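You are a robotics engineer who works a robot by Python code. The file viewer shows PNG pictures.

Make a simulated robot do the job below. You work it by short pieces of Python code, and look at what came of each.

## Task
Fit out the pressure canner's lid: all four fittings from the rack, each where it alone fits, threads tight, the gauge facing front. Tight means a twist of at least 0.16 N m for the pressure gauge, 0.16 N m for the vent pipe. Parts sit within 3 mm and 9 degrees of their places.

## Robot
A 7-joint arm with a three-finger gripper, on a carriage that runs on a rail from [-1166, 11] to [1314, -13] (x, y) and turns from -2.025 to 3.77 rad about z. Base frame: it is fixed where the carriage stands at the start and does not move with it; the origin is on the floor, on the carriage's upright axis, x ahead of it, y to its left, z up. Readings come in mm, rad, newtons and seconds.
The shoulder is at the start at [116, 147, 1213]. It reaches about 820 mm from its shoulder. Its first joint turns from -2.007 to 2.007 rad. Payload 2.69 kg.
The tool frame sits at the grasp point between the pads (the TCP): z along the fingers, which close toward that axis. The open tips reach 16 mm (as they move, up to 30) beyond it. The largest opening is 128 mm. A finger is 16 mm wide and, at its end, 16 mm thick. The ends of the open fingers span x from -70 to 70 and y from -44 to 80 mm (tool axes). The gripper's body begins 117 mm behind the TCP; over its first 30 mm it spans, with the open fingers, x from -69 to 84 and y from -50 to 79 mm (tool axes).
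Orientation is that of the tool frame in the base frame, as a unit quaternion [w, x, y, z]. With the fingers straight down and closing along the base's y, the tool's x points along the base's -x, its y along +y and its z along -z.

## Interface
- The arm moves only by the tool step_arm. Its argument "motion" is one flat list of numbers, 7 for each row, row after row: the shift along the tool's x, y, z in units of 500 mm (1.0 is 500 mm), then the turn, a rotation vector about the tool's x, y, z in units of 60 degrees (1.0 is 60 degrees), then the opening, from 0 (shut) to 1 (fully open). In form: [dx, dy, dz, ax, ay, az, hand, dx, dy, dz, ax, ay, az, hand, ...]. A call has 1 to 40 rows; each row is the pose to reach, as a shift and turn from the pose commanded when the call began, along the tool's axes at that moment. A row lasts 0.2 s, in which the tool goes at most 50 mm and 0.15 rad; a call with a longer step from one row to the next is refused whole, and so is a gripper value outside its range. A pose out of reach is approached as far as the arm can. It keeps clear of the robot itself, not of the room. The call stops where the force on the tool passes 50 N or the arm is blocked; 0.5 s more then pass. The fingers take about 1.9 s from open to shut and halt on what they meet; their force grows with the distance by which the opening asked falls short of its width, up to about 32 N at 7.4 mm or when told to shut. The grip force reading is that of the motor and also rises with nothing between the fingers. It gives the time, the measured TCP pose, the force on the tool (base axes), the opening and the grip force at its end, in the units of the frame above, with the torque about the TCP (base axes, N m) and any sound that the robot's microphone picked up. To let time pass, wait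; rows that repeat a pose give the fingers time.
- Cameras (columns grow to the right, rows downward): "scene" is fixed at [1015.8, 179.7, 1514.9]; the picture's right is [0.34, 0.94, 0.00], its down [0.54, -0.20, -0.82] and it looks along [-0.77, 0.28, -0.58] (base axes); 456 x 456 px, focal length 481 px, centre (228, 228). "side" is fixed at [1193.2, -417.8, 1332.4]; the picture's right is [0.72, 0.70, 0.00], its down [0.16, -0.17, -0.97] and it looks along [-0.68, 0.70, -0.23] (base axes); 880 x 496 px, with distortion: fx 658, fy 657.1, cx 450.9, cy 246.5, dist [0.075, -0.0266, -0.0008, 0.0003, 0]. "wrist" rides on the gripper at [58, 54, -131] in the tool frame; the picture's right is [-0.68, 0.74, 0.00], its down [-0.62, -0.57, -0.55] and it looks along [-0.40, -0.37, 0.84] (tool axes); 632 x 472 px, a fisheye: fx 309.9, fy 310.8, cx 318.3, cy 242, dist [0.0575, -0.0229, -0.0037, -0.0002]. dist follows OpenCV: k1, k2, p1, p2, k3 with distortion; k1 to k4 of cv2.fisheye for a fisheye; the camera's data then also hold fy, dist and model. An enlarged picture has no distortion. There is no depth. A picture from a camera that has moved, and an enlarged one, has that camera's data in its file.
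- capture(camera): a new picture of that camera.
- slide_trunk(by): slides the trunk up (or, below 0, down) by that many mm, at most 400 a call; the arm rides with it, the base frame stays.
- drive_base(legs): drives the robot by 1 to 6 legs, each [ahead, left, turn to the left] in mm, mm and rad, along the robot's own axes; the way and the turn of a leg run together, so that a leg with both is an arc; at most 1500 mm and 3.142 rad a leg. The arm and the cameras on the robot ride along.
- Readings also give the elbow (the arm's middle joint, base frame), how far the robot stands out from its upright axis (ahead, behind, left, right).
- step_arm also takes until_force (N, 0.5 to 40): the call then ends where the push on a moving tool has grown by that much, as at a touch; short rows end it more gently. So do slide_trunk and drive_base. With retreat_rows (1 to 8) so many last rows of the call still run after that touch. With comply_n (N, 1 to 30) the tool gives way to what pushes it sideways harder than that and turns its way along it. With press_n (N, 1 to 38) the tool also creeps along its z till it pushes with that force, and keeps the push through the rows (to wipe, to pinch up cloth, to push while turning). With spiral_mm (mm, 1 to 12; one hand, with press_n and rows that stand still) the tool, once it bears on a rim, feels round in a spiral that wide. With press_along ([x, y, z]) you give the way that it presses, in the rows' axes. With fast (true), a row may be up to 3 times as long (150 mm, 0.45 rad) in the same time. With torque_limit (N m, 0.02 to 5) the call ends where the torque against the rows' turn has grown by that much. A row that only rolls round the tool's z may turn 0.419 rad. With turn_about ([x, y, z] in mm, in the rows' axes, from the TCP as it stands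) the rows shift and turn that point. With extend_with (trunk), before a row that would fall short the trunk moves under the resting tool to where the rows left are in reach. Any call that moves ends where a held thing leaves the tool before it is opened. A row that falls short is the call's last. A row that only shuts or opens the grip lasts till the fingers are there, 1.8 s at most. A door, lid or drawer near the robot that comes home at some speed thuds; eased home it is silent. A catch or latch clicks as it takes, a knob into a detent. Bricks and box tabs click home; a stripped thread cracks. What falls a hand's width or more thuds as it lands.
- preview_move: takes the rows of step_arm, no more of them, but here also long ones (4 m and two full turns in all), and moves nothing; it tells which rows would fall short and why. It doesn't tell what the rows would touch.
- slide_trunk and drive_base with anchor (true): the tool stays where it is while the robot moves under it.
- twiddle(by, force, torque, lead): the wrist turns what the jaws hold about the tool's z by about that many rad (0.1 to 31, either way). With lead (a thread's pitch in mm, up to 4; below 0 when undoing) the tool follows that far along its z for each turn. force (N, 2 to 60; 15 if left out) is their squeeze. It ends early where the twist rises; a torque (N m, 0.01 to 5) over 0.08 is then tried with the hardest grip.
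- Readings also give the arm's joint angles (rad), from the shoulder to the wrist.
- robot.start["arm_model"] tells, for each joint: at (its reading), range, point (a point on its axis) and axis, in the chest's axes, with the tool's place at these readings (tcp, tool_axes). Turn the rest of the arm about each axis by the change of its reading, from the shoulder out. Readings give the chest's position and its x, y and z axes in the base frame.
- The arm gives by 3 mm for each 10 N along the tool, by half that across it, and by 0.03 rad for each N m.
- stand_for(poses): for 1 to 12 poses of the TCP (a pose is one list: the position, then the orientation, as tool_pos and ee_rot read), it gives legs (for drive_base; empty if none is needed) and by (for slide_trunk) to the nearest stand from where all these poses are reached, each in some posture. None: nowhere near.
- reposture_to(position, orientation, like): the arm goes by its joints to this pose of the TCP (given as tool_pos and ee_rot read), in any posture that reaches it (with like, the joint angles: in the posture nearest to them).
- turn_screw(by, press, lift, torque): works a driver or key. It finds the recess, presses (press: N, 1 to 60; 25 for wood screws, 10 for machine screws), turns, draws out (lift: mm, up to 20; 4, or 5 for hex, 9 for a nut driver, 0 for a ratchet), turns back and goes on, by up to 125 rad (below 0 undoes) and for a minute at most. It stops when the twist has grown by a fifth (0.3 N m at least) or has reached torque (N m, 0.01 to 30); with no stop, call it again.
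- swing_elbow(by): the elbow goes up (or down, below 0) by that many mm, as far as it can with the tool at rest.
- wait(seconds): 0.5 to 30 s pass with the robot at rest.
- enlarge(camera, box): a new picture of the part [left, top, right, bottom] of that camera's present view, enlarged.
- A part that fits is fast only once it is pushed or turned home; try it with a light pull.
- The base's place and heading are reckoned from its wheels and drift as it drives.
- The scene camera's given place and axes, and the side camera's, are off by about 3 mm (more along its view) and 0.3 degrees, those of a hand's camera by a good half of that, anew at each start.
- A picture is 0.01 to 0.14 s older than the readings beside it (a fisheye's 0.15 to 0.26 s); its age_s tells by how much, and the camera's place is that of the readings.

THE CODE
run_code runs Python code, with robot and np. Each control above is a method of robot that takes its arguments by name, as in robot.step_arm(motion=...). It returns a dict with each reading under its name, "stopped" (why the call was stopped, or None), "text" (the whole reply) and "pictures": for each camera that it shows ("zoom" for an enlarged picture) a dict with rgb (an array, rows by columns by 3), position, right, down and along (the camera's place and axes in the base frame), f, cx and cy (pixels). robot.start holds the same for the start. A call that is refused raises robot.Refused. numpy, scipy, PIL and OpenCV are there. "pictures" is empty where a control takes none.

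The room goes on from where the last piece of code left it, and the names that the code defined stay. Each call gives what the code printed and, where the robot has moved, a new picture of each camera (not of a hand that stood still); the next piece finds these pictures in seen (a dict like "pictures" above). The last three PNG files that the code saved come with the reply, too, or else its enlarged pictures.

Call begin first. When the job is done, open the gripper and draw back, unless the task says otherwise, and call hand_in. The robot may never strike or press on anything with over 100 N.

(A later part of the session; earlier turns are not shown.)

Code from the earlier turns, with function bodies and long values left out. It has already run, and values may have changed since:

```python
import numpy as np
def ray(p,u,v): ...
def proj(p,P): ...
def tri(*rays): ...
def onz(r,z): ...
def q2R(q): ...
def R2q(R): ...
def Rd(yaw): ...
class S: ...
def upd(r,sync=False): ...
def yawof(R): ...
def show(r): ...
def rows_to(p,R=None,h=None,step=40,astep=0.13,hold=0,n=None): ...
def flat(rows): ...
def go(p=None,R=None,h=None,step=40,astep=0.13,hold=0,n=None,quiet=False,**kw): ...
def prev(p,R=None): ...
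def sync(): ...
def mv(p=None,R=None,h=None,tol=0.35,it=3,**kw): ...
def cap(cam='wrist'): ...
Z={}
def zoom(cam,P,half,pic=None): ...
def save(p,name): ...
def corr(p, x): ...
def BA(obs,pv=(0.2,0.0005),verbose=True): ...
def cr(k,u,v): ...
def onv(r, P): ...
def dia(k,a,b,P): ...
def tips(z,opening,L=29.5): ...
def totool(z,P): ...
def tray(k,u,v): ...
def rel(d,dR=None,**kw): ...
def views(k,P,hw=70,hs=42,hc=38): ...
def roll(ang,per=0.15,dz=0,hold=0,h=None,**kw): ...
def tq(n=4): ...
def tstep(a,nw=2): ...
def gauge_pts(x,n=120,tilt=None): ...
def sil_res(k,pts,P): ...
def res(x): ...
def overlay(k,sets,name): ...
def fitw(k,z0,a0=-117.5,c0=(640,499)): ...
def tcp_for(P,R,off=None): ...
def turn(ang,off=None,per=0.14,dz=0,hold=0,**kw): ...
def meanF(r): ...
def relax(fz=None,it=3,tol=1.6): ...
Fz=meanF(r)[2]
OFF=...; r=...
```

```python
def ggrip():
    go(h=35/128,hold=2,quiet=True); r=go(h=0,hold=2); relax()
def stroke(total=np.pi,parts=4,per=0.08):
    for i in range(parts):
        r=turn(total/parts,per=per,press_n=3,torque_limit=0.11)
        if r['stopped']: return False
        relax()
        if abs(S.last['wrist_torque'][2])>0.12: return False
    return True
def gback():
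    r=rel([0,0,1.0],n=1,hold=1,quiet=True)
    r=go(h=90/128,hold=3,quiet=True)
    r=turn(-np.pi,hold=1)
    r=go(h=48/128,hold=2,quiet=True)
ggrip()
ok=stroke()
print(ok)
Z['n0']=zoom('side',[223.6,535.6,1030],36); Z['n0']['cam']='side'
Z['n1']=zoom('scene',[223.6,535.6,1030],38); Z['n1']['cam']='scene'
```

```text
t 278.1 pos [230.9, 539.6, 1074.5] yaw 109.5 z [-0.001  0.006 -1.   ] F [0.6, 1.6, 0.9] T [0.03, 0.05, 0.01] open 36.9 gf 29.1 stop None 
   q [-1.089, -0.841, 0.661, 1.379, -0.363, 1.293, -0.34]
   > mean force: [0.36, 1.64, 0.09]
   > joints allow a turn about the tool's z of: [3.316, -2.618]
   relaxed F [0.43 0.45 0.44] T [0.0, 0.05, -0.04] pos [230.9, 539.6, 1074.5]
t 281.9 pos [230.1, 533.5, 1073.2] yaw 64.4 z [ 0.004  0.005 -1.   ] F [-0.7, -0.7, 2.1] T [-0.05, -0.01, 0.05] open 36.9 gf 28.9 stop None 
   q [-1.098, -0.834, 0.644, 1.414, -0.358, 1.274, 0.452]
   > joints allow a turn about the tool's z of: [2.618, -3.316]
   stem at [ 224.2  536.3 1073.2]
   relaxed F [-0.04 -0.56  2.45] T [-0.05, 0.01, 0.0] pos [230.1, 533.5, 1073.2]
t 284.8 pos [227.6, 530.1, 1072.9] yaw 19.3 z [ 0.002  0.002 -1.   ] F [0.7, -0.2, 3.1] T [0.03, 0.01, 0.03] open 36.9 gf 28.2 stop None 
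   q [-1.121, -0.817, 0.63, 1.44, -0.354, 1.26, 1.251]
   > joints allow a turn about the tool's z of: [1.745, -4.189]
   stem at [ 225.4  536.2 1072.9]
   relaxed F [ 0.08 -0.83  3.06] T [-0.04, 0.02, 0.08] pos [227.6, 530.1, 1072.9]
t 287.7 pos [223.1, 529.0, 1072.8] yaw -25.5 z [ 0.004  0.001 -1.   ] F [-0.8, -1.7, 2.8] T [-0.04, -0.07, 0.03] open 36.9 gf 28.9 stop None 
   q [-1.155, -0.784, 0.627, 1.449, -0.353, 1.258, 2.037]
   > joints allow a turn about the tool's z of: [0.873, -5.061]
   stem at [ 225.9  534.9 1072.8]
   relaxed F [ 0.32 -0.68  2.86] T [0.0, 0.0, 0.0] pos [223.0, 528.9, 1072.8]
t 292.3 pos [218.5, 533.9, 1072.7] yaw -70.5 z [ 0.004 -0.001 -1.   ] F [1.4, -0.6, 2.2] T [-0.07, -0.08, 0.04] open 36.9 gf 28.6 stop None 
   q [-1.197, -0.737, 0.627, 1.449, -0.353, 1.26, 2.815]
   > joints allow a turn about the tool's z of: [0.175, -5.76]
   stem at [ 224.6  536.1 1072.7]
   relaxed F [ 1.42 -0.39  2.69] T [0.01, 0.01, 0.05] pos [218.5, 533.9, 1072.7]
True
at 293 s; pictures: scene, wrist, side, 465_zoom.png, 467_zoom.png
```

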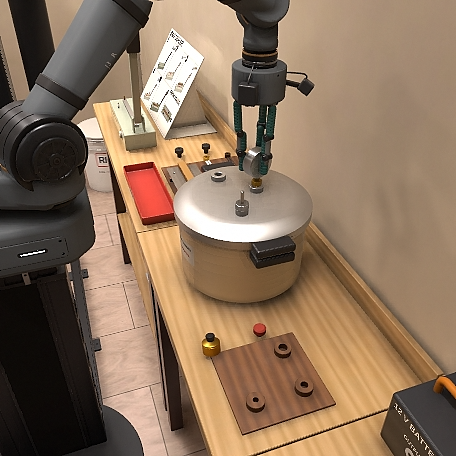

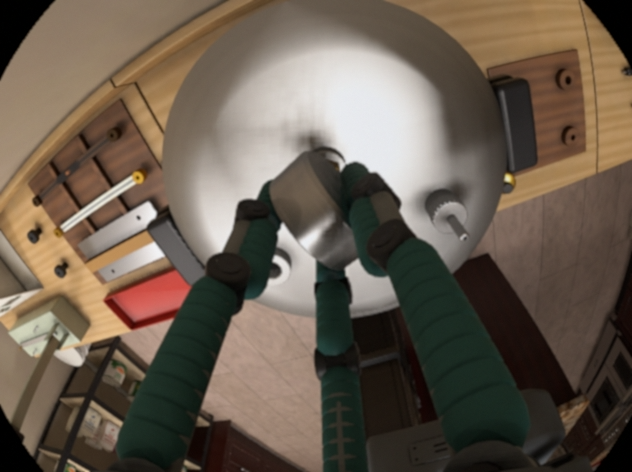

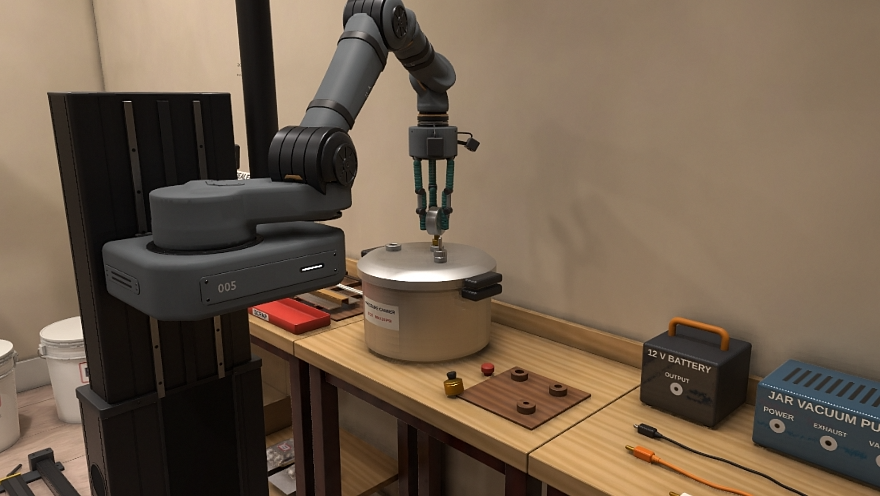

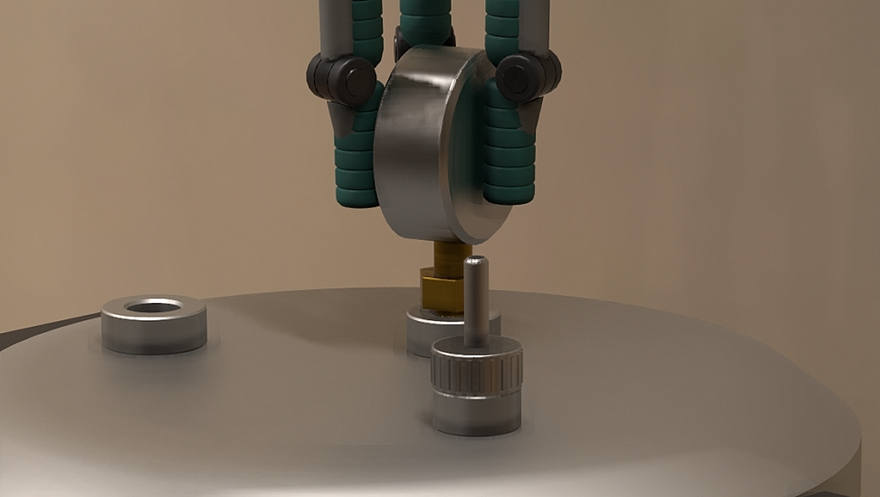

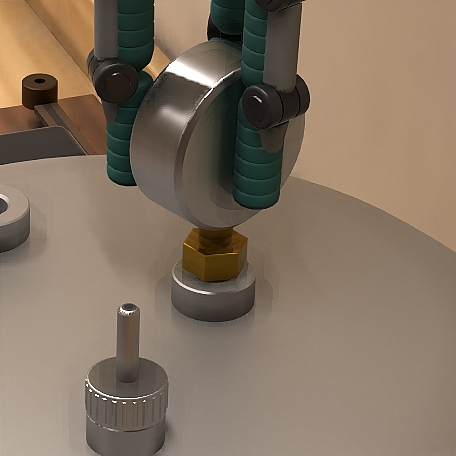

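```python
gback(); ggrip()
ok=stroke()
print(ok)
Z['n0']=zoom('side',[223.6,535.6,1030],36); Z['n0']['cam']='side'
Z['n1']=zoom('scene',[223.6,535.6,1030],38); Z['n1']['cam']='scene'
```

```text
t 300.1 pos [231.5, 537.1, 1074.4] yaw 109.5 z [ 0.004  0.002 -1.   ] F [-0.2, 0.6, 0.8] T [-0.01, -0.02, -0.03] open 90.1 gf 0.1 stop None 
   q [-1.087, -0.843, 0.663, 1.375, -0.367, 1.299, -0.342]
   > joints allow a turn about the tool's z of: [3.316, -2.618]
   stem at [ 225.4  534.9 1074.4]
t 303.9 pos [231.6, 537.3, 1074.4] yaw 109.5 z [ 0.  0. -1.] F [-0.5, -0.6, -0.2] T [-0.01, 0.07, -0.01] open 36.9 gf 28.8 stop None 
   q [-1.087, -0.841, 0.665, 1.374, -0.363, 1.3, -0.346]
   > mean force: [0.09, 0.15, 0.05]
   > joints allow a turn about the tool's z of: [3.316, -2.618]
   relaxed F [0.01 0.3  0.11] T [-0.02, 0.07, 0.0] pos [231.6, 537.3, 1074.4]
t 306.8 pos [230.6, 533.1, 1073.8] yaw 64.4 z [ 0.  0. -1.] F [-0.7, -0.7, 2.6] T [-0.07, 0.0, 0.08] open 36.9 gf 28.6 stop None 
   q [-1.094, -0.836, 0.646, 1.41, -0.354, 1.278, 0.45]
   > joints allow a turn about the tool's z of: [2.618, -3.316]
   stem at [ 224.7  535.9 1073.8]
   relaxed F [-0.18 -0.88  2.72] T [0.0, -0.03, 0.01] pos [230.6, 533.1, 1073.8]
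t 309.7 pos [226.6, 529.6, 1072.8] yaw 19.3 z [-0.     0.002 -1.   ] F [-1.5, 0.1, 2.7] T [-0.06, 0.04, 0.06] open 36.9 gf 27.8 stop None 
   q [-1.115, -0.824, 0.632, 1.44, -0.349, 1.258, 1.248]
   > joints allow a turn about the tool's z of: [1.745, -4.189]
   stem at [ 224.4  535.7 1072.8]
   relaxed F [-1.15  0.09  2.96] T [-0.04, 0.01, 0.04] pos [226.6, 529.6, 1072.8]
t 312.7 pos [222.0, 529.6, 1073.2] yaw -25.7 z [ 0.     0.002 -1.   ] F [-1.0, 0.4, 3.0] T [-0.03, 0.03, 0.05] open 36.9 gf 28.7 stop None 
   q [-1.15, -0.792, 0.625, 1.45, -0.349, 1.251, 2.042]
   > joints allow a turn about the tool's z of: [0.873, -5.061]
   stem at [ 224.8  535.5 1073.2]
   relaxed F [-0.74  0.37  3.04] T [-0.04, 0.01, 0.06] pos [222.0, 529.6, 1073.2]
t 315.6 pos [219.1, 535.1, 1072.0] yaw -70.6 z [ 0.002 -0.001 -1.   ] F [-1.4, -0.5, 3.9] T [-0.1, 0.04, 0.03] open 36.9 gf 28.8 stop None 
   q [-1.19, -0.744, 0.627, 1.449, -0.351, 1.253, 2.82]
   > joints allow a turn about the tool's z of: [0.175, -5.76]
   stem at [ 225.2  537.3 1072. ]
   relaxed F [-1.04  0.83  2.94] T [-0.05, 0.02, 0.04] pos [219.1, 535.1, 1072.0]
True
at 316 s; pictures: scene, wrist, side, 485_zoom.png, 487_zoom.png
```

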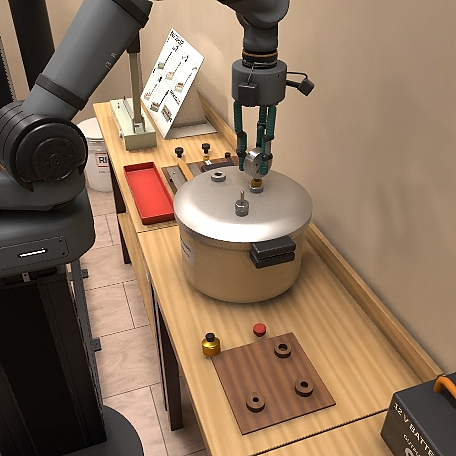

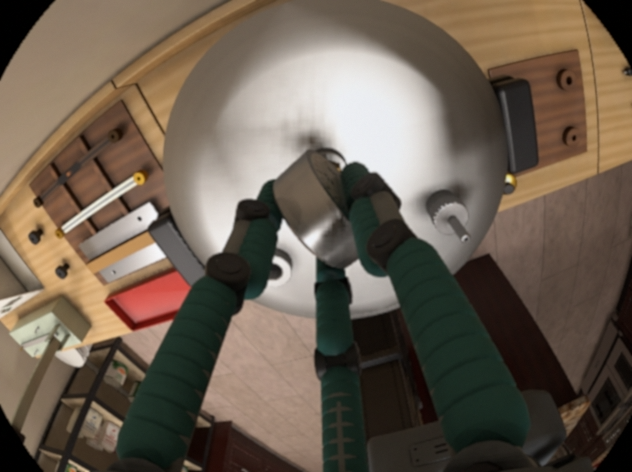

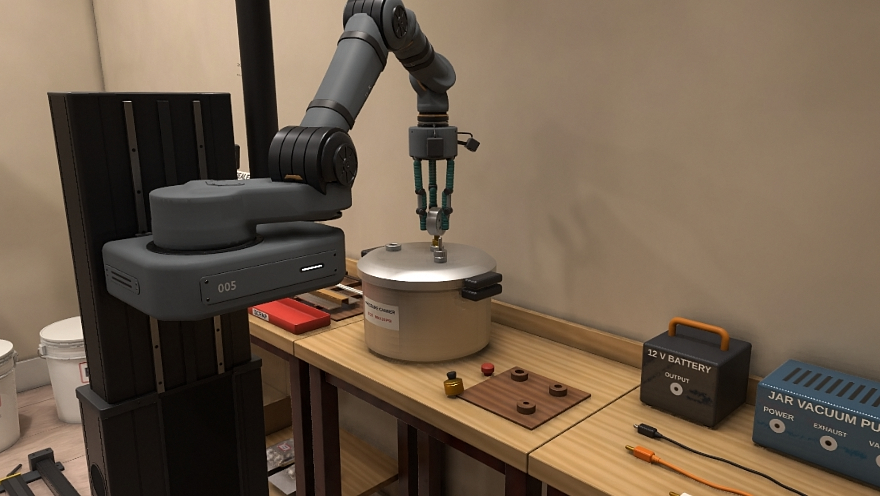

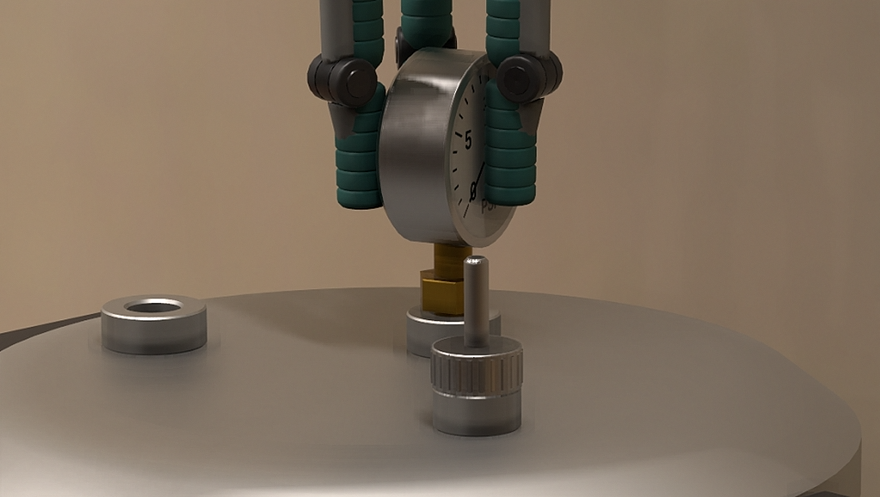

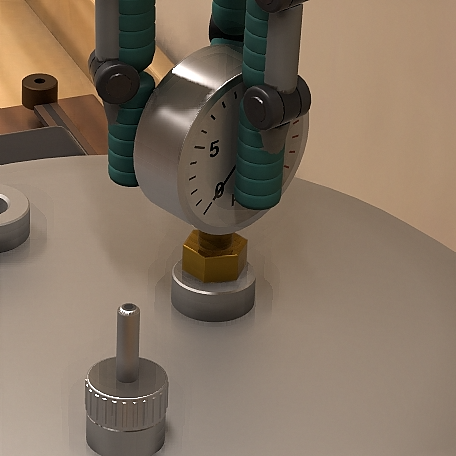

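```python
gback(); ggrip()
y0=yawof(S.R)
ok=stroke(np.radians(y0),parts=4,per=0.05)
print(ok); tq()
Z['n0']=zoom('side',[223.6,535.6,1030],30); Z['n0']['cam']='side'
Z['n1']=zoom('scene',[223.6,535.6,1030],38); Z['n1']['cam']='scene'
```

```text
t 323.3 pos [230.2, 536.8, 1073.2] yaw 109.5 z [-0.003  0.007 -1.   ] F [0.8, -0.1, 0.9] T [0.0, 0.04, -0.01] open 90.0 gf 0.1 stop None 
   q [-1.08, -0.852, 0.663, 1.381, -0.36, 1.286, -0.34]
   > joints allow a turn about the tool's z of: [3.316, -2.618]
   stem at [ 224.1  534.6 1073.2]
t 327.3 pos [230.3, 537.1, 1073.1] yaw 109.5 z [-0.001 -0.002 -1.   ] F [0.1, -0.1, -0.2] T [-0.04, 0.04, 0.01] open 36.6 gf 28.8 stop None 
   q [-1.084, -0.845, 0.667, 1.374, -0.358, 1.297, -0.349]
   > mean force: [0.16, 0.46, 0.01]
   > joints allow a turn about the tool's z of: [3.316, -2.618]
   relaxed F [0.1  0.06 0.26] T [-0.03, 0.01, 0.0] pos [230.3, 537.1, 1073.1]
t 330.2 pos [232.8, 534.7, 1071.9] yaw 82.0 z [-0.004  0.002 -1.   ] F [-0.8, -0.8, 3.0] T [-0.05, 0.02, 0.06] open 36.6 gf 28.6 stop None 
   q [-1.087, -0.843, 0.654, 1.398, -0.353, 1.279, 0.14]
   > joints allow a turn about the tool's z of: [2.793, -3.142]
   stem at [ 226.4  535.6 1071.9]
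   relaxed F [-0.28 -0.56  2.73] T [-0.04, 0.02, 0.07] pos [232.8, 534.7, 1071.9]
t 333.1 pos [230.2, 531.0, 1072.7] yaw 54.5 z [-0.003  0.001 -1.   ] F [-0.4, 0.3, 3.1] T [0.0, -0.02, 0.02] open 36.6 gf 29.2 stop None 
   q [-1.093, -0.84, 0.642, 1.422, -0.349, 1.264, 0.628]
   > joints allow a turn about the tool's z of: [2.443, -3.491]
   stem at [ 224.9  534.8 1072.7]
   relaxed F [-0.4  -0.1   2.52] T [-0.05, 0.01, 0.04] pos [230.2, 531.0, 1072.7]
t 336.0 pos [228.1, 529.9, 1072.0] yaw 27.2 z [-0.001  0.004 -1.   ] F [0.3, -0.2, 2.8] T [-0.05, 0.01, 0.02] open 36.6 gf 28.6 stop None 
   q [-1.107, -0.833, 0.634, 1.44, -0.347, 1.251, 1.115]
   > joints allow a turn about the tool's z of: [1.92, -4.014]
   stem at [ 225.1  535.7 1072. ]
   relaxed F [-0.2   0.14  2.54] T [-0.08, 0.02, 0.04] pos [228.1, 529.9, 1072.0]
t 338.9 pos [224.7, 528.5, 1071.9] yaw -0.3 z [ 0.     0.006 -1.   ] F [-0.9, 0.1, 3.2] T [-0.06, 0.0, 0.01] open 36.6 gf 28.7 stop None 
   q [-1.124, -0.819, 0.628, 1.45, -0.346, 1.244, 1.602]
   > joints allow a turn about the tool's z of: [1.396, -4.538]
   stem at [ 224.7  535.  1071.9]
   relaxed F [-0.85  0.01  2.77] T [-0.04, 0.0, 0.03] pos [224.7, 528.5, 1071.9]
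True
torque mean [-0.045 -0.002  0.048] z [0.01 0.08 0.05 0.05] yaw -0.3 F [-0.5, 0.2, 3.0]
at 341 s; pictures: scene, wrist, side, 509_zoom.png, 511_zoom.png
```

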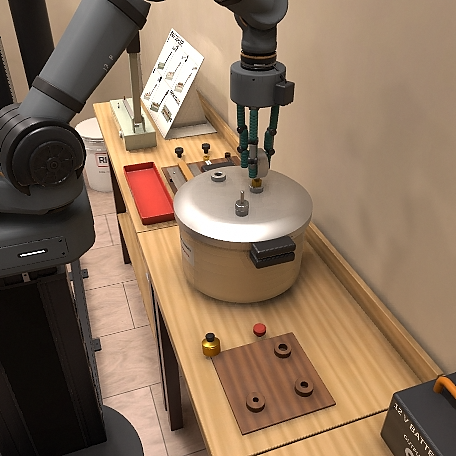

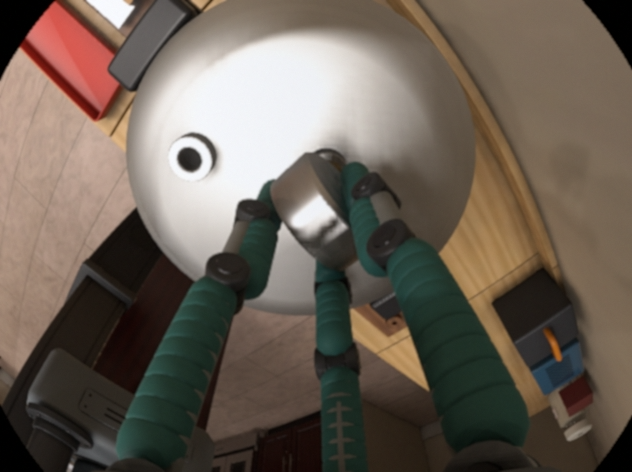

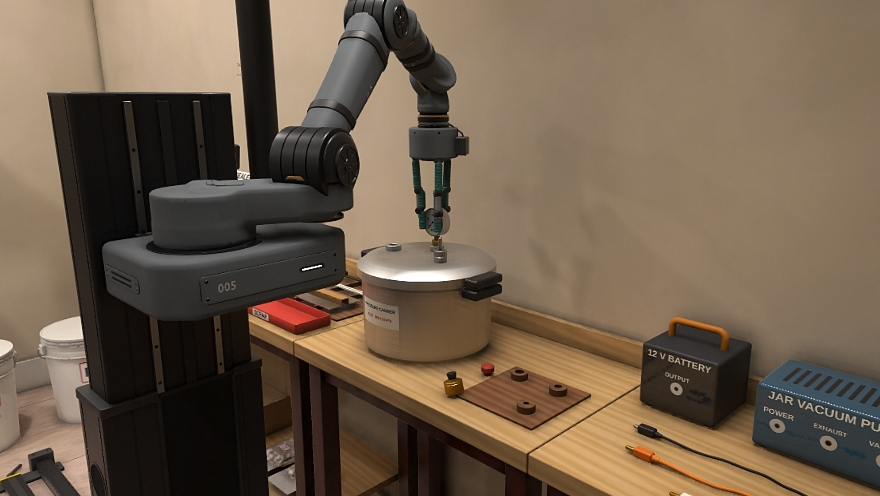

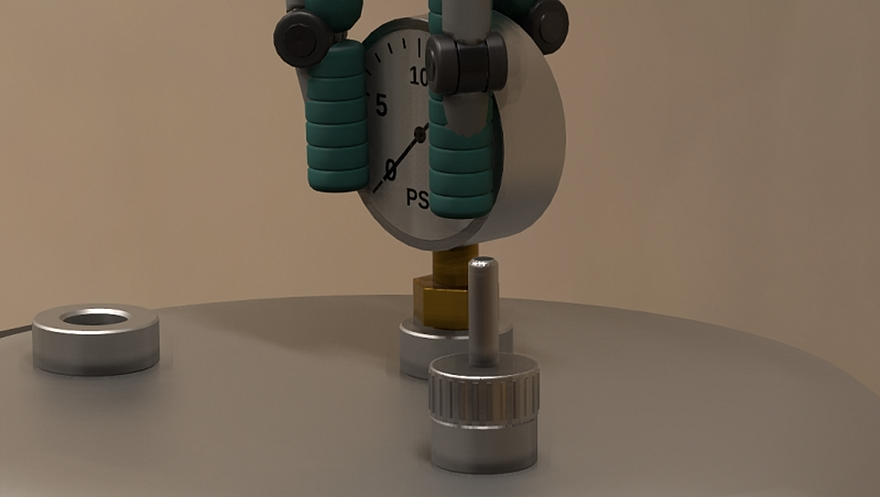

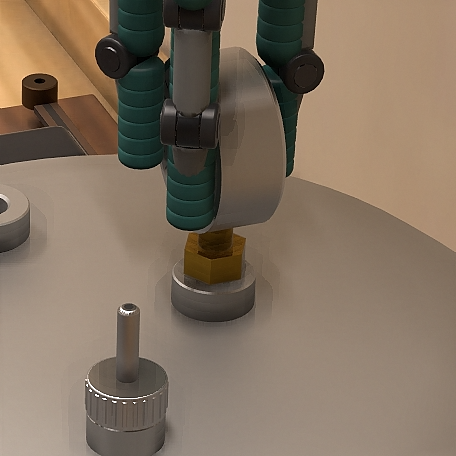

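```python
ok=stroke(np.radians(70),parts=2,per=0.05)
if ok:
    gback(); ggrip()
    ok=stroke(np.pi,parts=4,per=0.05)
print(ok); tq()
Z['n0']=zoom('side',[223.6,535.6,1030],30); Z['n0']['cam']='side'
Z['n1']=zoom('scene',[223.6,535.6,1030],38); Z['n1']['cam']='scene'
```

```text
t 344.4 pos [221.5, 530.5, 1071.8] yaw -35.0 z [ 0.001  0.002 -1.   ] F [-1.8, 1.5, 4.6] T [-0.03, 0.01, 0.08] open 36.6 gf 28.6 stop None 
   q [-1.155, -0.789, 0.627, 1.454, -0.347, 1.244, 2.21]
   > joints allow a turn about the tool's z of: [0.698, -5.236]
   stem at [ 225.2  535.8 1071.8]
   relaxed F [-1.07  1.07  5.24] T [0.0, -0.04, 0.03] pos [221.5, 530.5, 1071.8]
t 347.9 pos [218.3, 533.7, 1071.4] yaw -70.5 z [ 0.003  0.    -1.   ] F [-1.2, 1.7, 3.2] T [0.01, 0.01, 0.07] open 36.6 gf 28.5 stop None 
   q [-1.189, -0.747, 0.628, 1.45, -0.351, 1.25, 2.82]
   > joints allow a turn about the tool's z of: [0.175, -5.76]
   stem at [ 224.4  535.9 1071.4]
   relaxed F [-1.    1.09  3.32] T [-0.04, -0.01, 0.04] pos [218.3, 533.7, 1071.4]
t 355.8 pos [230.5, 537.6, 1071.8] yaw 109.8 z [ 0.003  0.    -1.   ] F [0.5, 0.8, -0.5] T [0.01, 0.01, 0.03] open 90.0 gf 0.0 stop None 
   q [-1.087, -0.845, 0.67, 1.374, -0.363, 1.295, -0.347]
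   > joints allow a turn about the tool's z of: [3.316, -2.618]
   stem at [ 224.4  535.4 1071.8]
t 359.6 pos [230.7, 537.6, 1071.7] yaw 110.0 z [ 0.001  0.002 -1.   ] F [0.4, 2.1, 0.3] T [0.03, 0.05, 0.02] open 36.7 gf 28.3 stop None 
   q [-1.084, -0.848, 0.667, 1.377, -0.361, 1.29, -0.346]
   > mean force: [0.65, 2.07, 0.03]
   > joints allow a turn about the tool's z of: [3.316, -2.618]
   relaxed F [ 1.27 -0.02  0.03] T [0.03, 0.06, 0.02] pos [230.7, 537.7, 1071.7]
t 365.6 pos [231.4, 533.4, 1070.9] yaw 64.8 z [-0.001  0.002 -1.   ] F [0.0, -0.2, 2.3] T [-0.03, 0.02, 0.03] open 36.7 gf 28.2 stop None 
   q [-1.091, -0.843, 0.649, 1.412, -0.353, 1.267, 0.45]
   > joints allow a turn about the tool's z of: [2.618, -3.316]
   stem at [ 225.5  536.2 1070.9]
   relaxed F [0.14 0.13 2.86] T [0.0, 0.02, 0.02] pos [231.4, 533.4, 1070.9]
t 369.7 pos [226.7, 530.0, 1071.3] yaw 19.9 z [ 0.002  0.002 -1.   ] F [1.5, -1.0, 2.4] T [0.02, 0.05, 0.01] open 36.7 gf 28.3 stop None 
   q [-1.112, -0.829, 0.637, 1.44, -0.351, 1.253, 1.246]
   > joints allow a turn about the tool's z of: [1.745, -4.189]
   stem at [ 224.5  536.1 1071.3]
   relaxed F [ 1.3  -0.29  2.65] T [-0.03, 0.01, 0.02] pos [226.7, 530.0, 1071.3]
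t 373.7 pos [222.6, 528.9, 1070.3] yaw -24.8 z [ 0.004 -0.001 -1.   ] F [0.9, 0.1, 2.7] T [-0.01, -0.01, 0.04] open 36.7 gf 27.8 stop None 
   q [-1.145, -0.799, 0.632, 1.45, -0.351, 1.248, 2.035]
   > joints allow a turn about the tool's z of: [0.873, -5.061]
   stem at [ 225.3  534.8 1070.3]
   relaxed F [0.84 0.52 2.85] T [-0.05, 0.01, 0.0] pos [222.6, 528.9, 1070.3]
t 378.7 pos [218.8, 532.4, 1070.4] yaw -70.3 z [ 0.004 -0.001 -1.   ] F [-0.7, -0.3, 3.0] T [0.01, 0.04, 0.06] open 36.7 gf 28.1 stop None 
   q [-1.187, -0.749, 0.635, 1.445, -0.351, 1.253, 2.813]
   > joints allow a turn about the tool's z of: [0.175, -5.76]
   stem at [ 224.9  534.6 1070.4]
   relaxed F [-0.91 -1.17  3.05] T [-0.02, 0.02, 0.05] pos [218.8, 532.4, 1070.4]
True
torque mean [-0.012 -0.01   0.035] z [0.02 0.05 0.04 0.03] yaw -70.3 F [0.1, -2.4, 2.2]
at 381 s; pictures: scene, wrist, side, 540_zoom.png, 542_zoom.png
```

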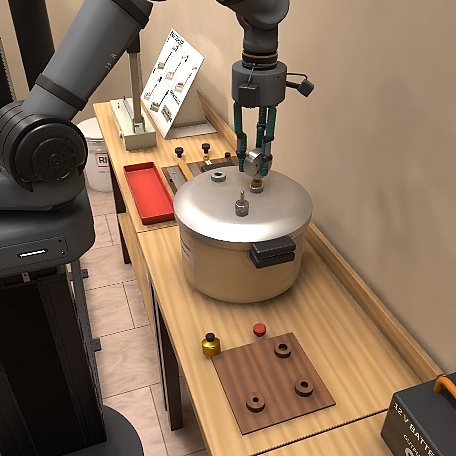

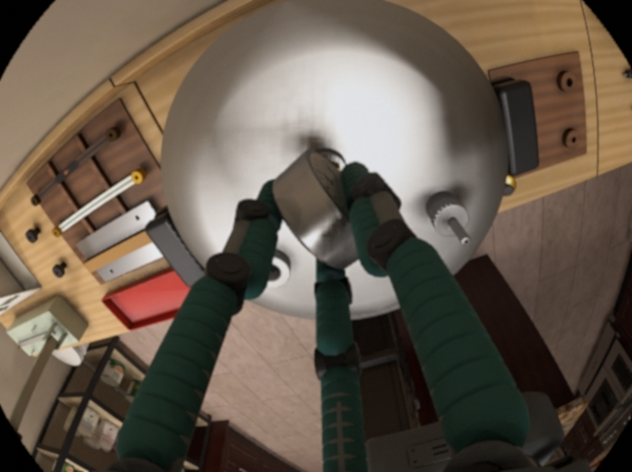

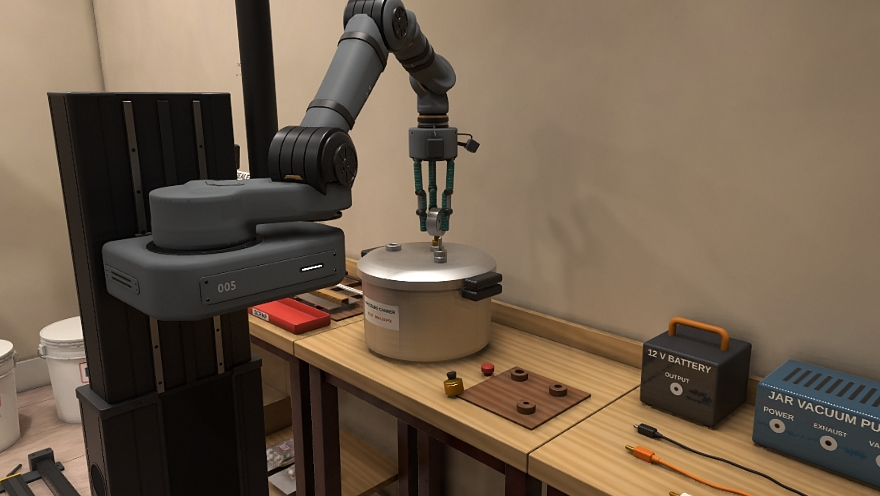

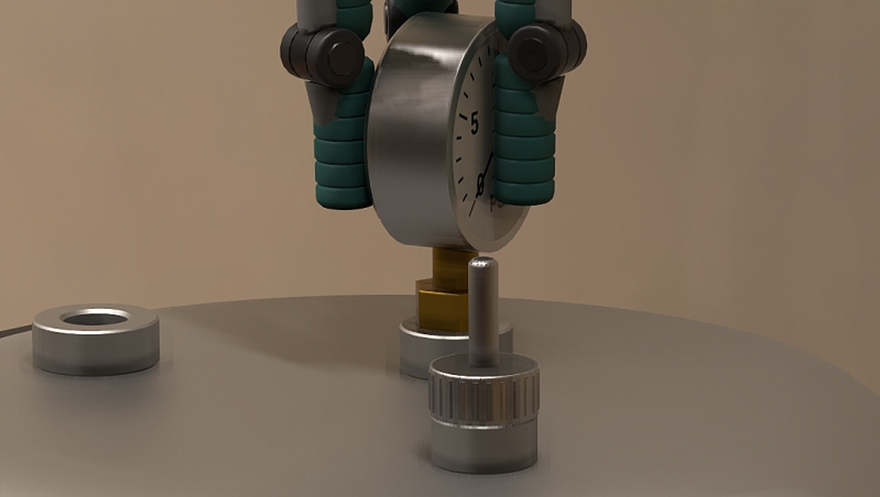

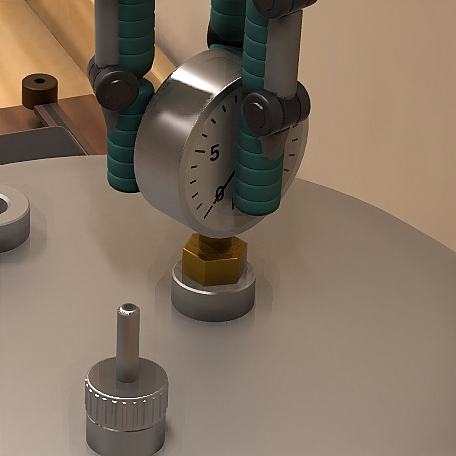

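```python
gback(); ggrip()
y0=yawof(S.R)
ok=stroke(np.radians(y0-10),parts=5,per=0.04)
print(ok); tq()
Z['n0']=zoom('side',[223.6,535.6,1030],30); Z['n0']['cam']='side'
Z['n1']=zoom('scene',[223.6,535.6,1030],38); Z['n1']['cam']='scene'
```

```text
t 388.6 pos [230.3, 537.9, 1070.1] yaw 110.2 z [-0.     0.003 -1.   ] F [0.6, 0.0, -0.2] T [0.0, 0.02, 0.0] open 90.0 gf 0.0 stop None 
   q [-1.082, -0.85, 0.672, 1.375, -0.361, 1.288, -0.349]
   > joints allow a turn about the tool's z of: [3.316, -2.618]
   stem at [ 224.2  535.7 1070.1]
t 392.4 pos [230.6, 537.4, 1070.1] yaw 109.6 z [ 0.  0. -1.] F [0.1, 0.2, 0.2] T [-0.05, 0.06, -0.03] open 36.9 gf 29.1 stop None 
   q [-1.082, -0.85, 0.672, 1.375, -0.361, 1.292, -0.344]
   > mean force: [0.93, -0.53, -0.38]
   > joints allow a turn about the tool's z of: [3.316, -2.618]
   relaxed F [0.2  0.08 0.1 ] T [-0.09, 0.07, 0.0] pos [230.6, 537.4, 1070.1]
t 395.1 pos [231.1, 535.5, 1070.3] yaw 89.7 z [ 0.  0. -1.] F [-0.3, -0.2, 4.7] T [-0.06, 0.0, 0.06] open 36.9 gf 28.2 stop None 
   q [-1.084, -0.846, 0.665, 1.389, -0.356, 1.281, 0.007]
   > joints allow a turn about the tool's z of: [2.967, -2.967]
   stem at [ 224.6  535.5 1070.3]
   relaxed F [ 0.3  -0.85  4.83] T [-0.06, -0.05, 0.03] pos [231.2, 535.5, 1070.3]
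t 397.7 pos [231.2, 533.6, 1069.7] yaw 70.0 z [ 0.  0. -1.] F [-0.2, 0.0, 2.6] T [0.0, -0.03, 0.02] open 36.9 gf 28.5 stop None 
   q [-1.087, -0.846, 0.656, 1.407, -0.353, 1.271, 0.356]
   > joints allow a turn about the tool's z of: [2.618, -3.316]
   stem at [ 225.1  535.8 1069.7]
   relaxed F [-0.59  0.51  3.24] T [0.01, 0.01, 0.03] pos [231.2, 533.6, 1069.7]
t 400.2 pos [230.7, 531.3, 1069.2] yaw 58.8 z [-0.003  0.001 -1.   ] F [-0.1, 0.7, -0.2] T [0.01, 0.01, -0.13] open 36.9 gf 28.1 stop stopped in row 6: the torque grew by the amount asked; the commanded pose is now the measured one 
   q [-1.089, -0.846, 0.649, 1.417, -0.349, 1.264, 0.553]
   > joints allow a turn about the tool's z of: [2.443, -3.491]
   > stopped in row 6: the torque grew by the amount asked; the commanded pose is now the measured one
   stem at [ 225.1  534.7 1069.2]
False
torque mean [ 0.008  0.015 -0.158] z [-0.13 -0.19 -0.15 -0.16] yaw 58.8 F [-0.5, -0.2, 0.0]
at 402 s; pictures: scene, wrist, side, 561_zoom.png, 563_zoom.png
```

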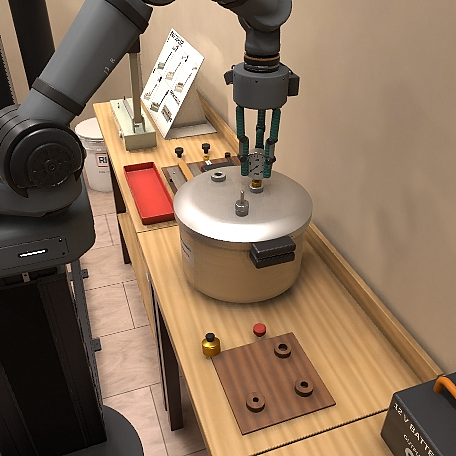

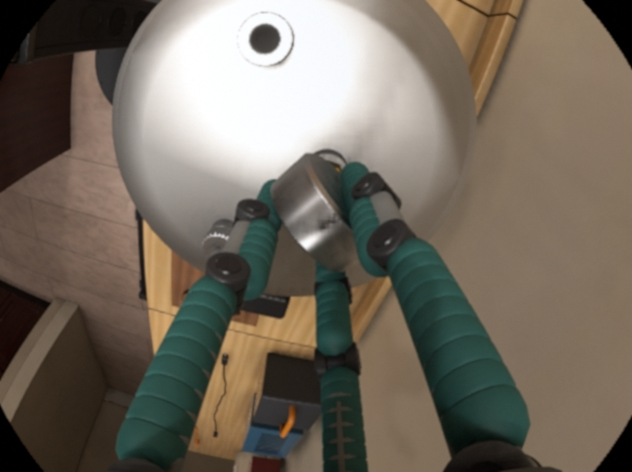

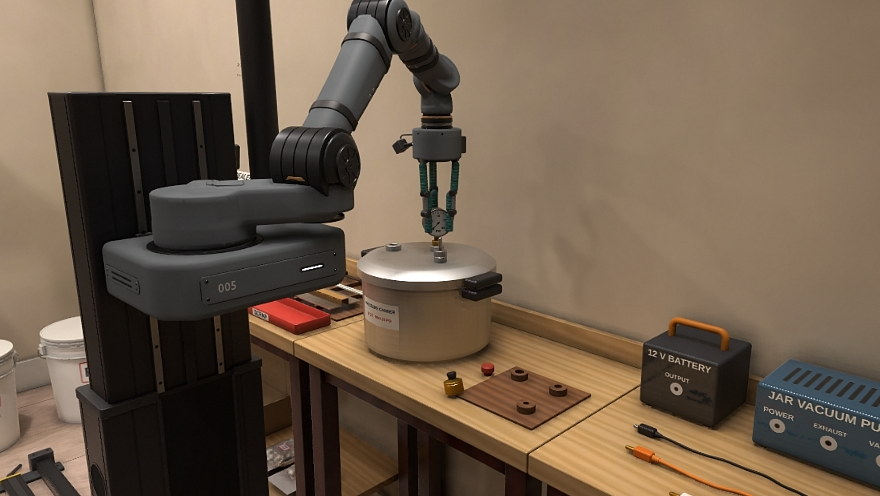

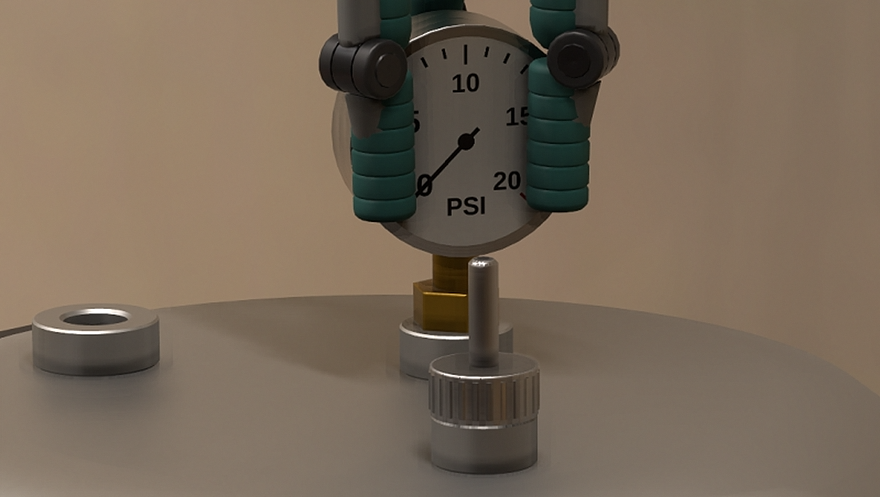

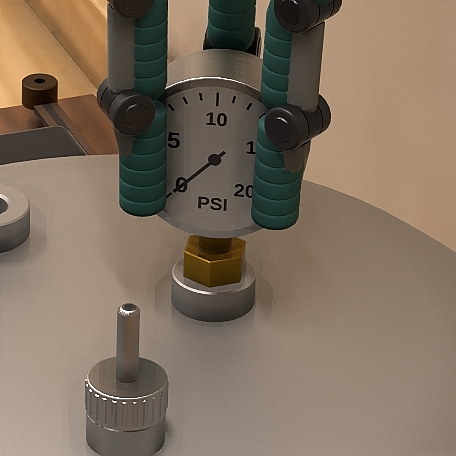

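```python
def gstep(a,nw=3):
    r=robot.step_arm(motion=[0,0,0,0,0,a/(np.pi/3),S.h]*3,turn_about=[float(x) for x in OFF])
    T=[r['wrist_torque'][2]]; ex=[l for l in r['text'].split('\n') if not any(l.startswith(k) for k in ['clock','tool_pos','ee_rot','ft_force','wrist_torque','opening','gripper_force','joint','elbow','trunk travel','robot x','stands out','chest','at ','mean force'])]
    for i in range(nw):
        r=robot.wait(seconds=0.5); T.append(r['wrist_torque'][2])
    upd(r,True); F=meanF(r); o=S.R.apply(OFF)/1000
    t=np.mean(T)-np.cross(o,F)[2]
    print('yaw %.1f'%yawof(q2R(r['ee_rot'])),'Tz',T,'about stem %.3f'%t,'F',F,'open',r['opening'],ex)
    return t
log=[]
for i in range(12):
    t=gstep(0.025); log.append((yawof(S.R),t))
    if t>0.25: break
```

```text
yaw 58.2 Tz [0.15, 0.17, 0.17, 0.16] about stem 0.162 F [ 0.13 -0.2  -0.17] open 36.9 []
yaw 56.5 Tz [0.18, 0.12, 0.17, 0.18] about stem 0.158 F [-0.29 -0.61  0.21] open 36.9 []
yaw 55.2 Tz [0.19, 0.21, 0.16, 0.19] about stem 0.184 F [ 0.15 -0.75  0.18] open 36.9 []
yaw 53.6 Tz [0.2, 0.21, 0.2, 0.17] about stem 0.192 F [-0.45 -0.25 -0.24] open 36.9 []
yaw 52.5 Tz [0.25, 0.21, 0.22, 0.17] about stem 0.210 F [-0.33 -0.29 -0.27] open 36.9 []
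yaw 50.8 Tz [0.25, 0.24, 0.22, 0.17] about stem 0.218 F [-0.03 -0.47 -0.06] open 36.9 []
yaw 49.9 Tz [0.25, 0.23, 0.2, 0.3] about stem 0.243 F [-0.23 -0.19 -0.13] open 36.9 []
yaw 48.3 Tz [0.28, 0.24, 0.27, 0.25] about stem 0.258 F [-0.4  -0.15 -0.05] open 36.9 []
at 420 s; pictures: scene, wrist, side
```

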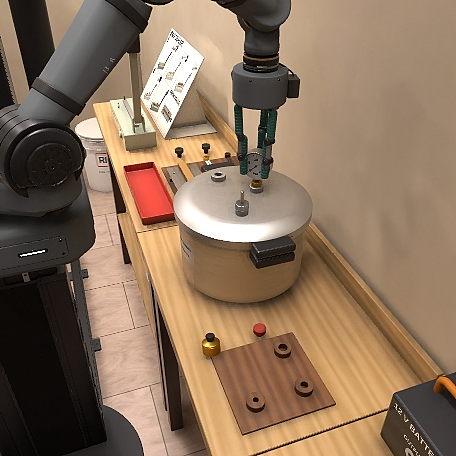

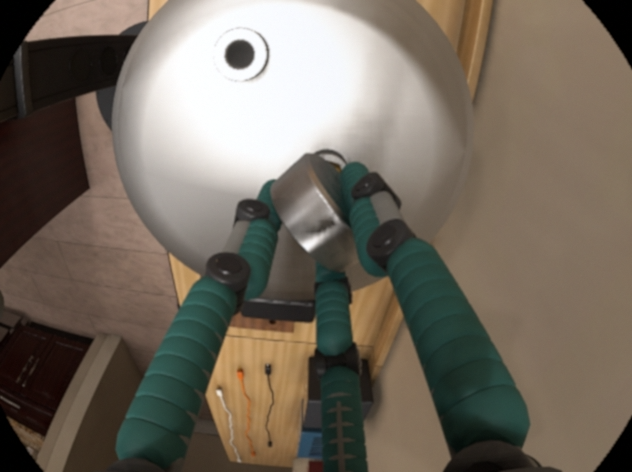

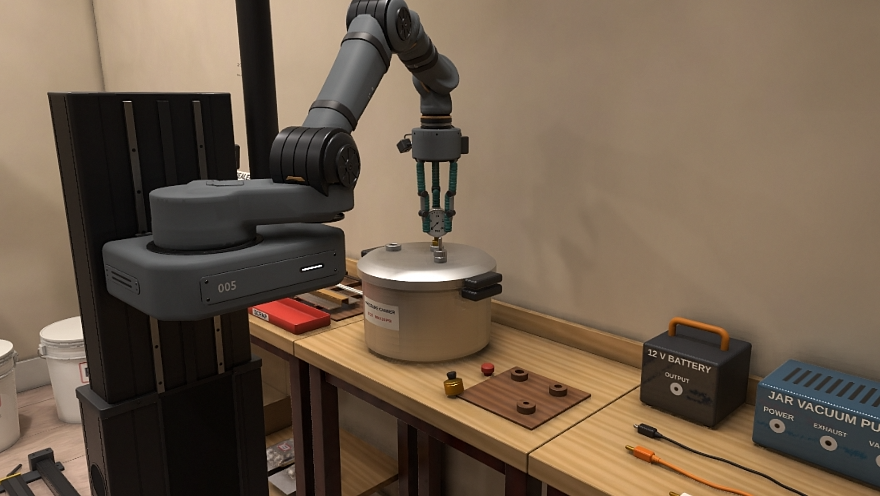

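```python
def unstroke(to=240,parts=4,per=0.1):
    y=yawof(S.R); y=y+360 if y<-90 else y
    tot=np.radians(to-y)
    for i in range(parts):
        r=turn(-tot/parts,per=per,dz=-1.45*tot/parts/(2*np.pi))
        if r['stopped']: return False
        relax(fz=0)
    return True
def gfwd():
    r=go(h=90/128,hold=3,quiet=True)
    r=turn(np.pi,hold=1)
    r=go(h=48/128,hold=2,quiet=True)
ok=unstroke()
if ok:
    gfwd(); ggrip(); ok=unstroke()
Z['n0']=zoom('side',[223.6,535.6,1030],30); Z['n0']['cam']='side'
Z['n1']=zoom('scene',[223.6,535.6,1030],38); Z['n1']['cam']='scene'
```

```text
t 422.0 pos [231.2, 534.8, 1069.3] yaw 95.7 z [-0.001 -0.001 -1.   ] F [0.1, -1.0, 0.0] T [0.01, 0.02, 0.01] open 36.9 gf 28.1 stop None 
   q [-1.08, -0.848, 0.667, 1.386, -0.354, 1.285, -0.101]
   > joints allow a turn about the tool's z of: [3.142, -2.793]
   stem at [ 224.7  534.2 1069.3]
   relaxed F [0.74 1.61 0.05] T [0.02, -0.01, 0.01] pos [231.2, 534.8, 1069.3]
t 427.3 pos [228.4, 541.7, 1070.9] yaw 143.5 z [-0.001 -0.004 -1.   ] F [0.8, 0.3, 0.0] T [-0.01, 0.01, -0.05] open 36.9 gf 27.9 stop None 
   q [-1.08, -0.852, 0.686, 1.346, -0.365, 1.311, -0.944]
   > joints allow a turn about the tool's z of: [4.014, -1.92]
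   stem at [ 224.5  536.5 1070.9]
   relaxed F [-0.03  0.59  0.27] T [0.02, 0.02, 0.06] pos [228.4, 541.7, 1070.9]
t 429.9 pos [224.1, 542.7, 1070.6] yaw -168.6 z [ 0.    -0.002 -1.   ] F [0.8, 0.0, -0.2] T [-0.02, 0.01, -0.03] open 36.9 gf 27.8 stop None 
   q [-1.082, -0.86, 0.7, 1.319, -0.374, 1.328, -1.773]
   > joints allow a turn about the tool's z of: [4.712, -1.222]
   stem at [ 225.4  536.3 1070.6]
   relaxed F [0.34 0.53 0.38] T [0.03, 0.02, 0.01] pos [224.1, 542.7, 1070.6]
t 432.6 pos [218.5, 538.3, 1071.9] yaw -120.5 z [ 0.004 -0.002 -1.   ] F [0.2, 4.7, -0.2] T [-0.06, 0.01, -0.02] open 36.9 gf 28.2 stop None 
   q [-1.073, -0.887, 0.696, 1.325, -0.375, 1.323, -2.594]
   > joints allow a turn about the tool's z of: [5.585, -0.349]
   stem at [ 224.1  535.  1071.9]
   relaxed F [0.13 0.82 0.31] T [0.0, -0.01, 0.01] pos [218.5, 538.4, 1071.9]
t 441.7 pos [230.8, 533.1, 1070.8] yaw 59.3 z [ 0.001  0.003 -1.   ] F [-0.7, -0.3, 0.1] T [-0.02, -0.02, 0.02] open 90.1 gf 0.1 stop None 
   q [-1.087, -0.846, 0.653, 1.412, -0.353, 1.265, 0.545]
   > joints allow a turn about the tool's z of: [2.443, -3.491]
   stem at [ 225.2  536.4 1070.8]
t 445.3 pos [230.8, 533.0, 1070.8] yaw 59.5 z [ 0.001  0.003 -1.   ] F [-0.3, -0.1, -1.1] T [0.01, 0.06, 0.04] open 37.0 gf 28.9 stop None 
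   q [-1.087, -0.848, 0.651, 1.414, -0.351, 1.264, 0.543]
   > mean force: [-0.15, -0.08, 0.2]
   > joints allow a turn about the tool's z of: [2.443, -3.491]
   relaxed F [-0.11  0.09  0.12] T [0.01, 0.05, 0.04] pos [230.8, 533.0, 1070.8]
t 447.9 pos [230.4, 538.9, 1070.7] yaw 104.9 z [-0.002  0.001 -1.   ] F [-1.3, 1.8, -0.8] T [-0.02, 0.06, -0.02] open 37.0 gf 28.4 stop None 
   q [-1.079, -0.852, 0.67, 1.375, -0.358, 1.288, -0.26]
   > joints allow a turn about the tool's z of: [3.316, -2.618]
   stem at [ 224.1  537.2 1070.7]
   relaxed F [-0.48 -0.38 -0.04] T [0.1, 0.0, 0.03] pos [230.4, 538.9, 1070.7]
t 451.8 pos [227.4, 541.7, 1070.7] yaw 149.9 z [-0.002 -0.001 -1.   ] F [-1.0, -1.3, -3.1] T [0.03, 0.01, -0.07] open 37.0 gf 27.9 stop None 
   q [-1.08, -0.853, 0.689, 1.339, -0.365, 1.312, -1.052]
   > joints allow a turn about the tool's z of: [4.014, -1.92]
   stem at [ 224.1  536.1 1070.7]
   relaxed F [-1.04 -1.    0.14] T [-0.01, 0.0, 0.03] pos [227.4, 541.7, 1070.7]
t 456.0 pos [222.2, 541.3, 1070.7] yaw -164.9 z [ 0.    -0.002 -1.   ] F [0.9, -2.2, 0.3] T [-0.02, 0.03, -0.04] open 37.0 gf 28.2 stop None 
   q [-1.082, -0.862, 0.702, 1.316, -0.372, 1.33, -1.836]
   > joints allow a turn about the tool's z of: [4.887, -1.047]
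   stem at [ 223.9  535.  1070.7]
   relaxed F [ 0.38 -0.46  0.17] T [-0.09, -0.01, 0.04] pos [222.2, 541.3, 1070.7]
t 459.9 pos [218.5, 538.0, 1070.8] yaw -120.0 z [ 0.002 -0.003 -1.   ] F [-1.0, -1.3, 2.0] T [-0.01, -0.03, -0.04] open 37.0 gf 28.3 stop None 
   q [-1.075, -0.883, 0.7, 1.318, -0.374, 1.33, -2.606]
   > joints allow a turn about the tool's z of: [5.585, -0.349]
   stem at [ 224.1  534.8 1070.8]
   relaxed F [-0.9  -0.64  0.51] T [-0.03, 0.02, 0.03] pos [218.5, 538.0, 1070.8]
at 461 s; pictures: scene, wrist, side, 631_zoom.png, 633_zoom.png
```

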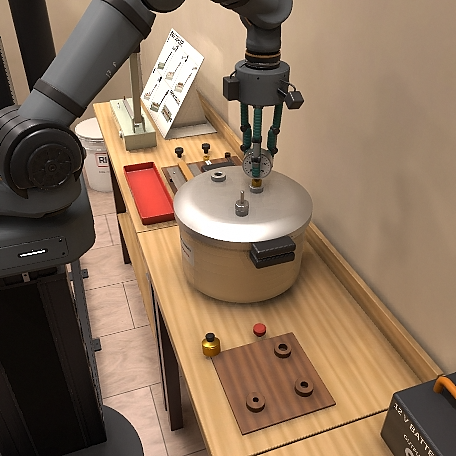

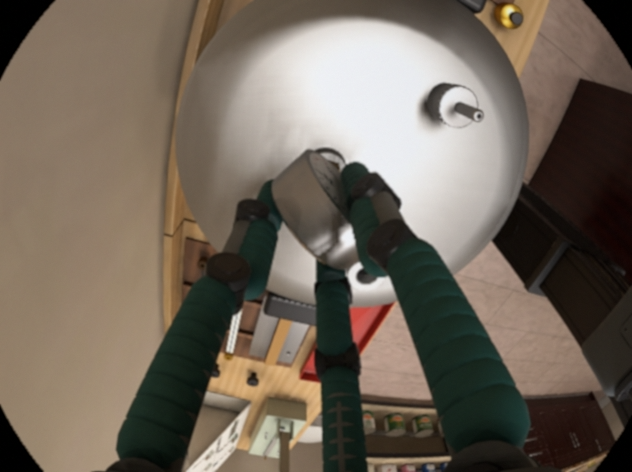

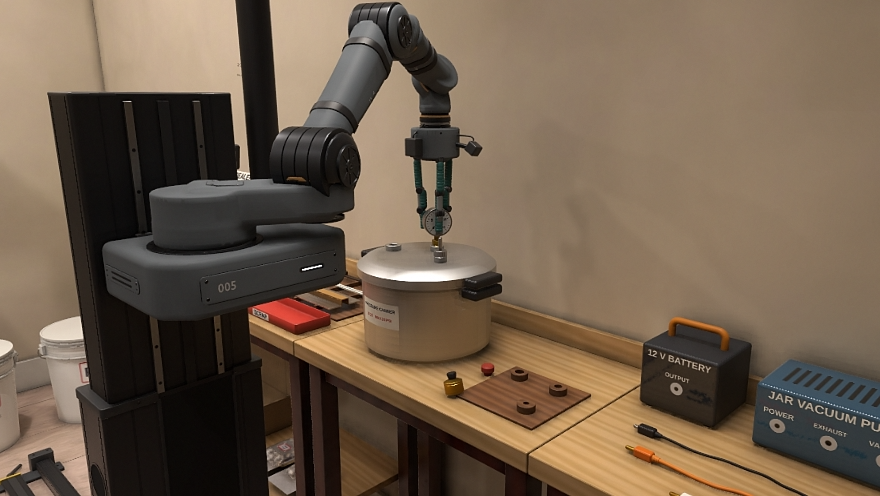

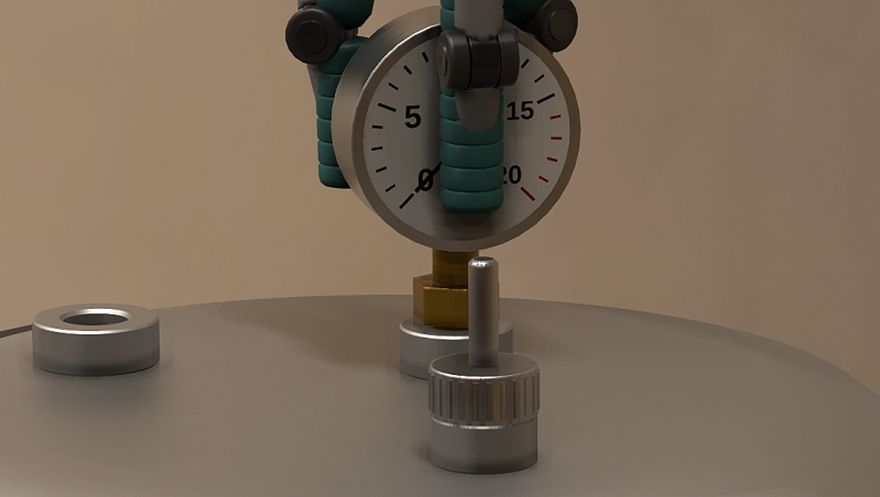

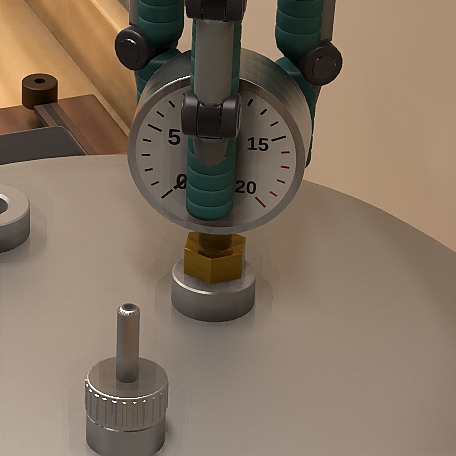

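```python
import io,contextlib
def pulltest():
    r=rel([0,0,1.6],n=2,hold=3,quiet=True); Fz=meanF(r)[2]
    r=rel([0,0,-1.6],n=2,hold=3,quiet=True); print('pull',Fz,'after',meanF(r)); return Fz<-3
for k in range(3):
    if not pulltest(): print('loose!'); break
    buf=io.StringIO()
    with contextlib.redirect_stdout(buf):
        gfwd(); ggrip(); ok=unstroke()
    print('\n'.join(l for l in buf.getvalue().split('\n') if 'relaxed' in l or ('>' in l and 'joints' not in l and 'mean' not in l)),ok,yawof(S.R))
    if not ok: break
Z['n0']=zoom('side',[223.6,535.6,1030],30); Z['n0']['cam']='side'
Z['n1']=zoom('scene',[223.6,535.6,1030],38); Z['n1']['cam']='scene'
```

```text
pull -2.17 after [-0.33 -2.5   0.  ]
loose!
at 464 s; pictures: scene, wrist, side, 638_zoom.png, 640_zoom.png
```

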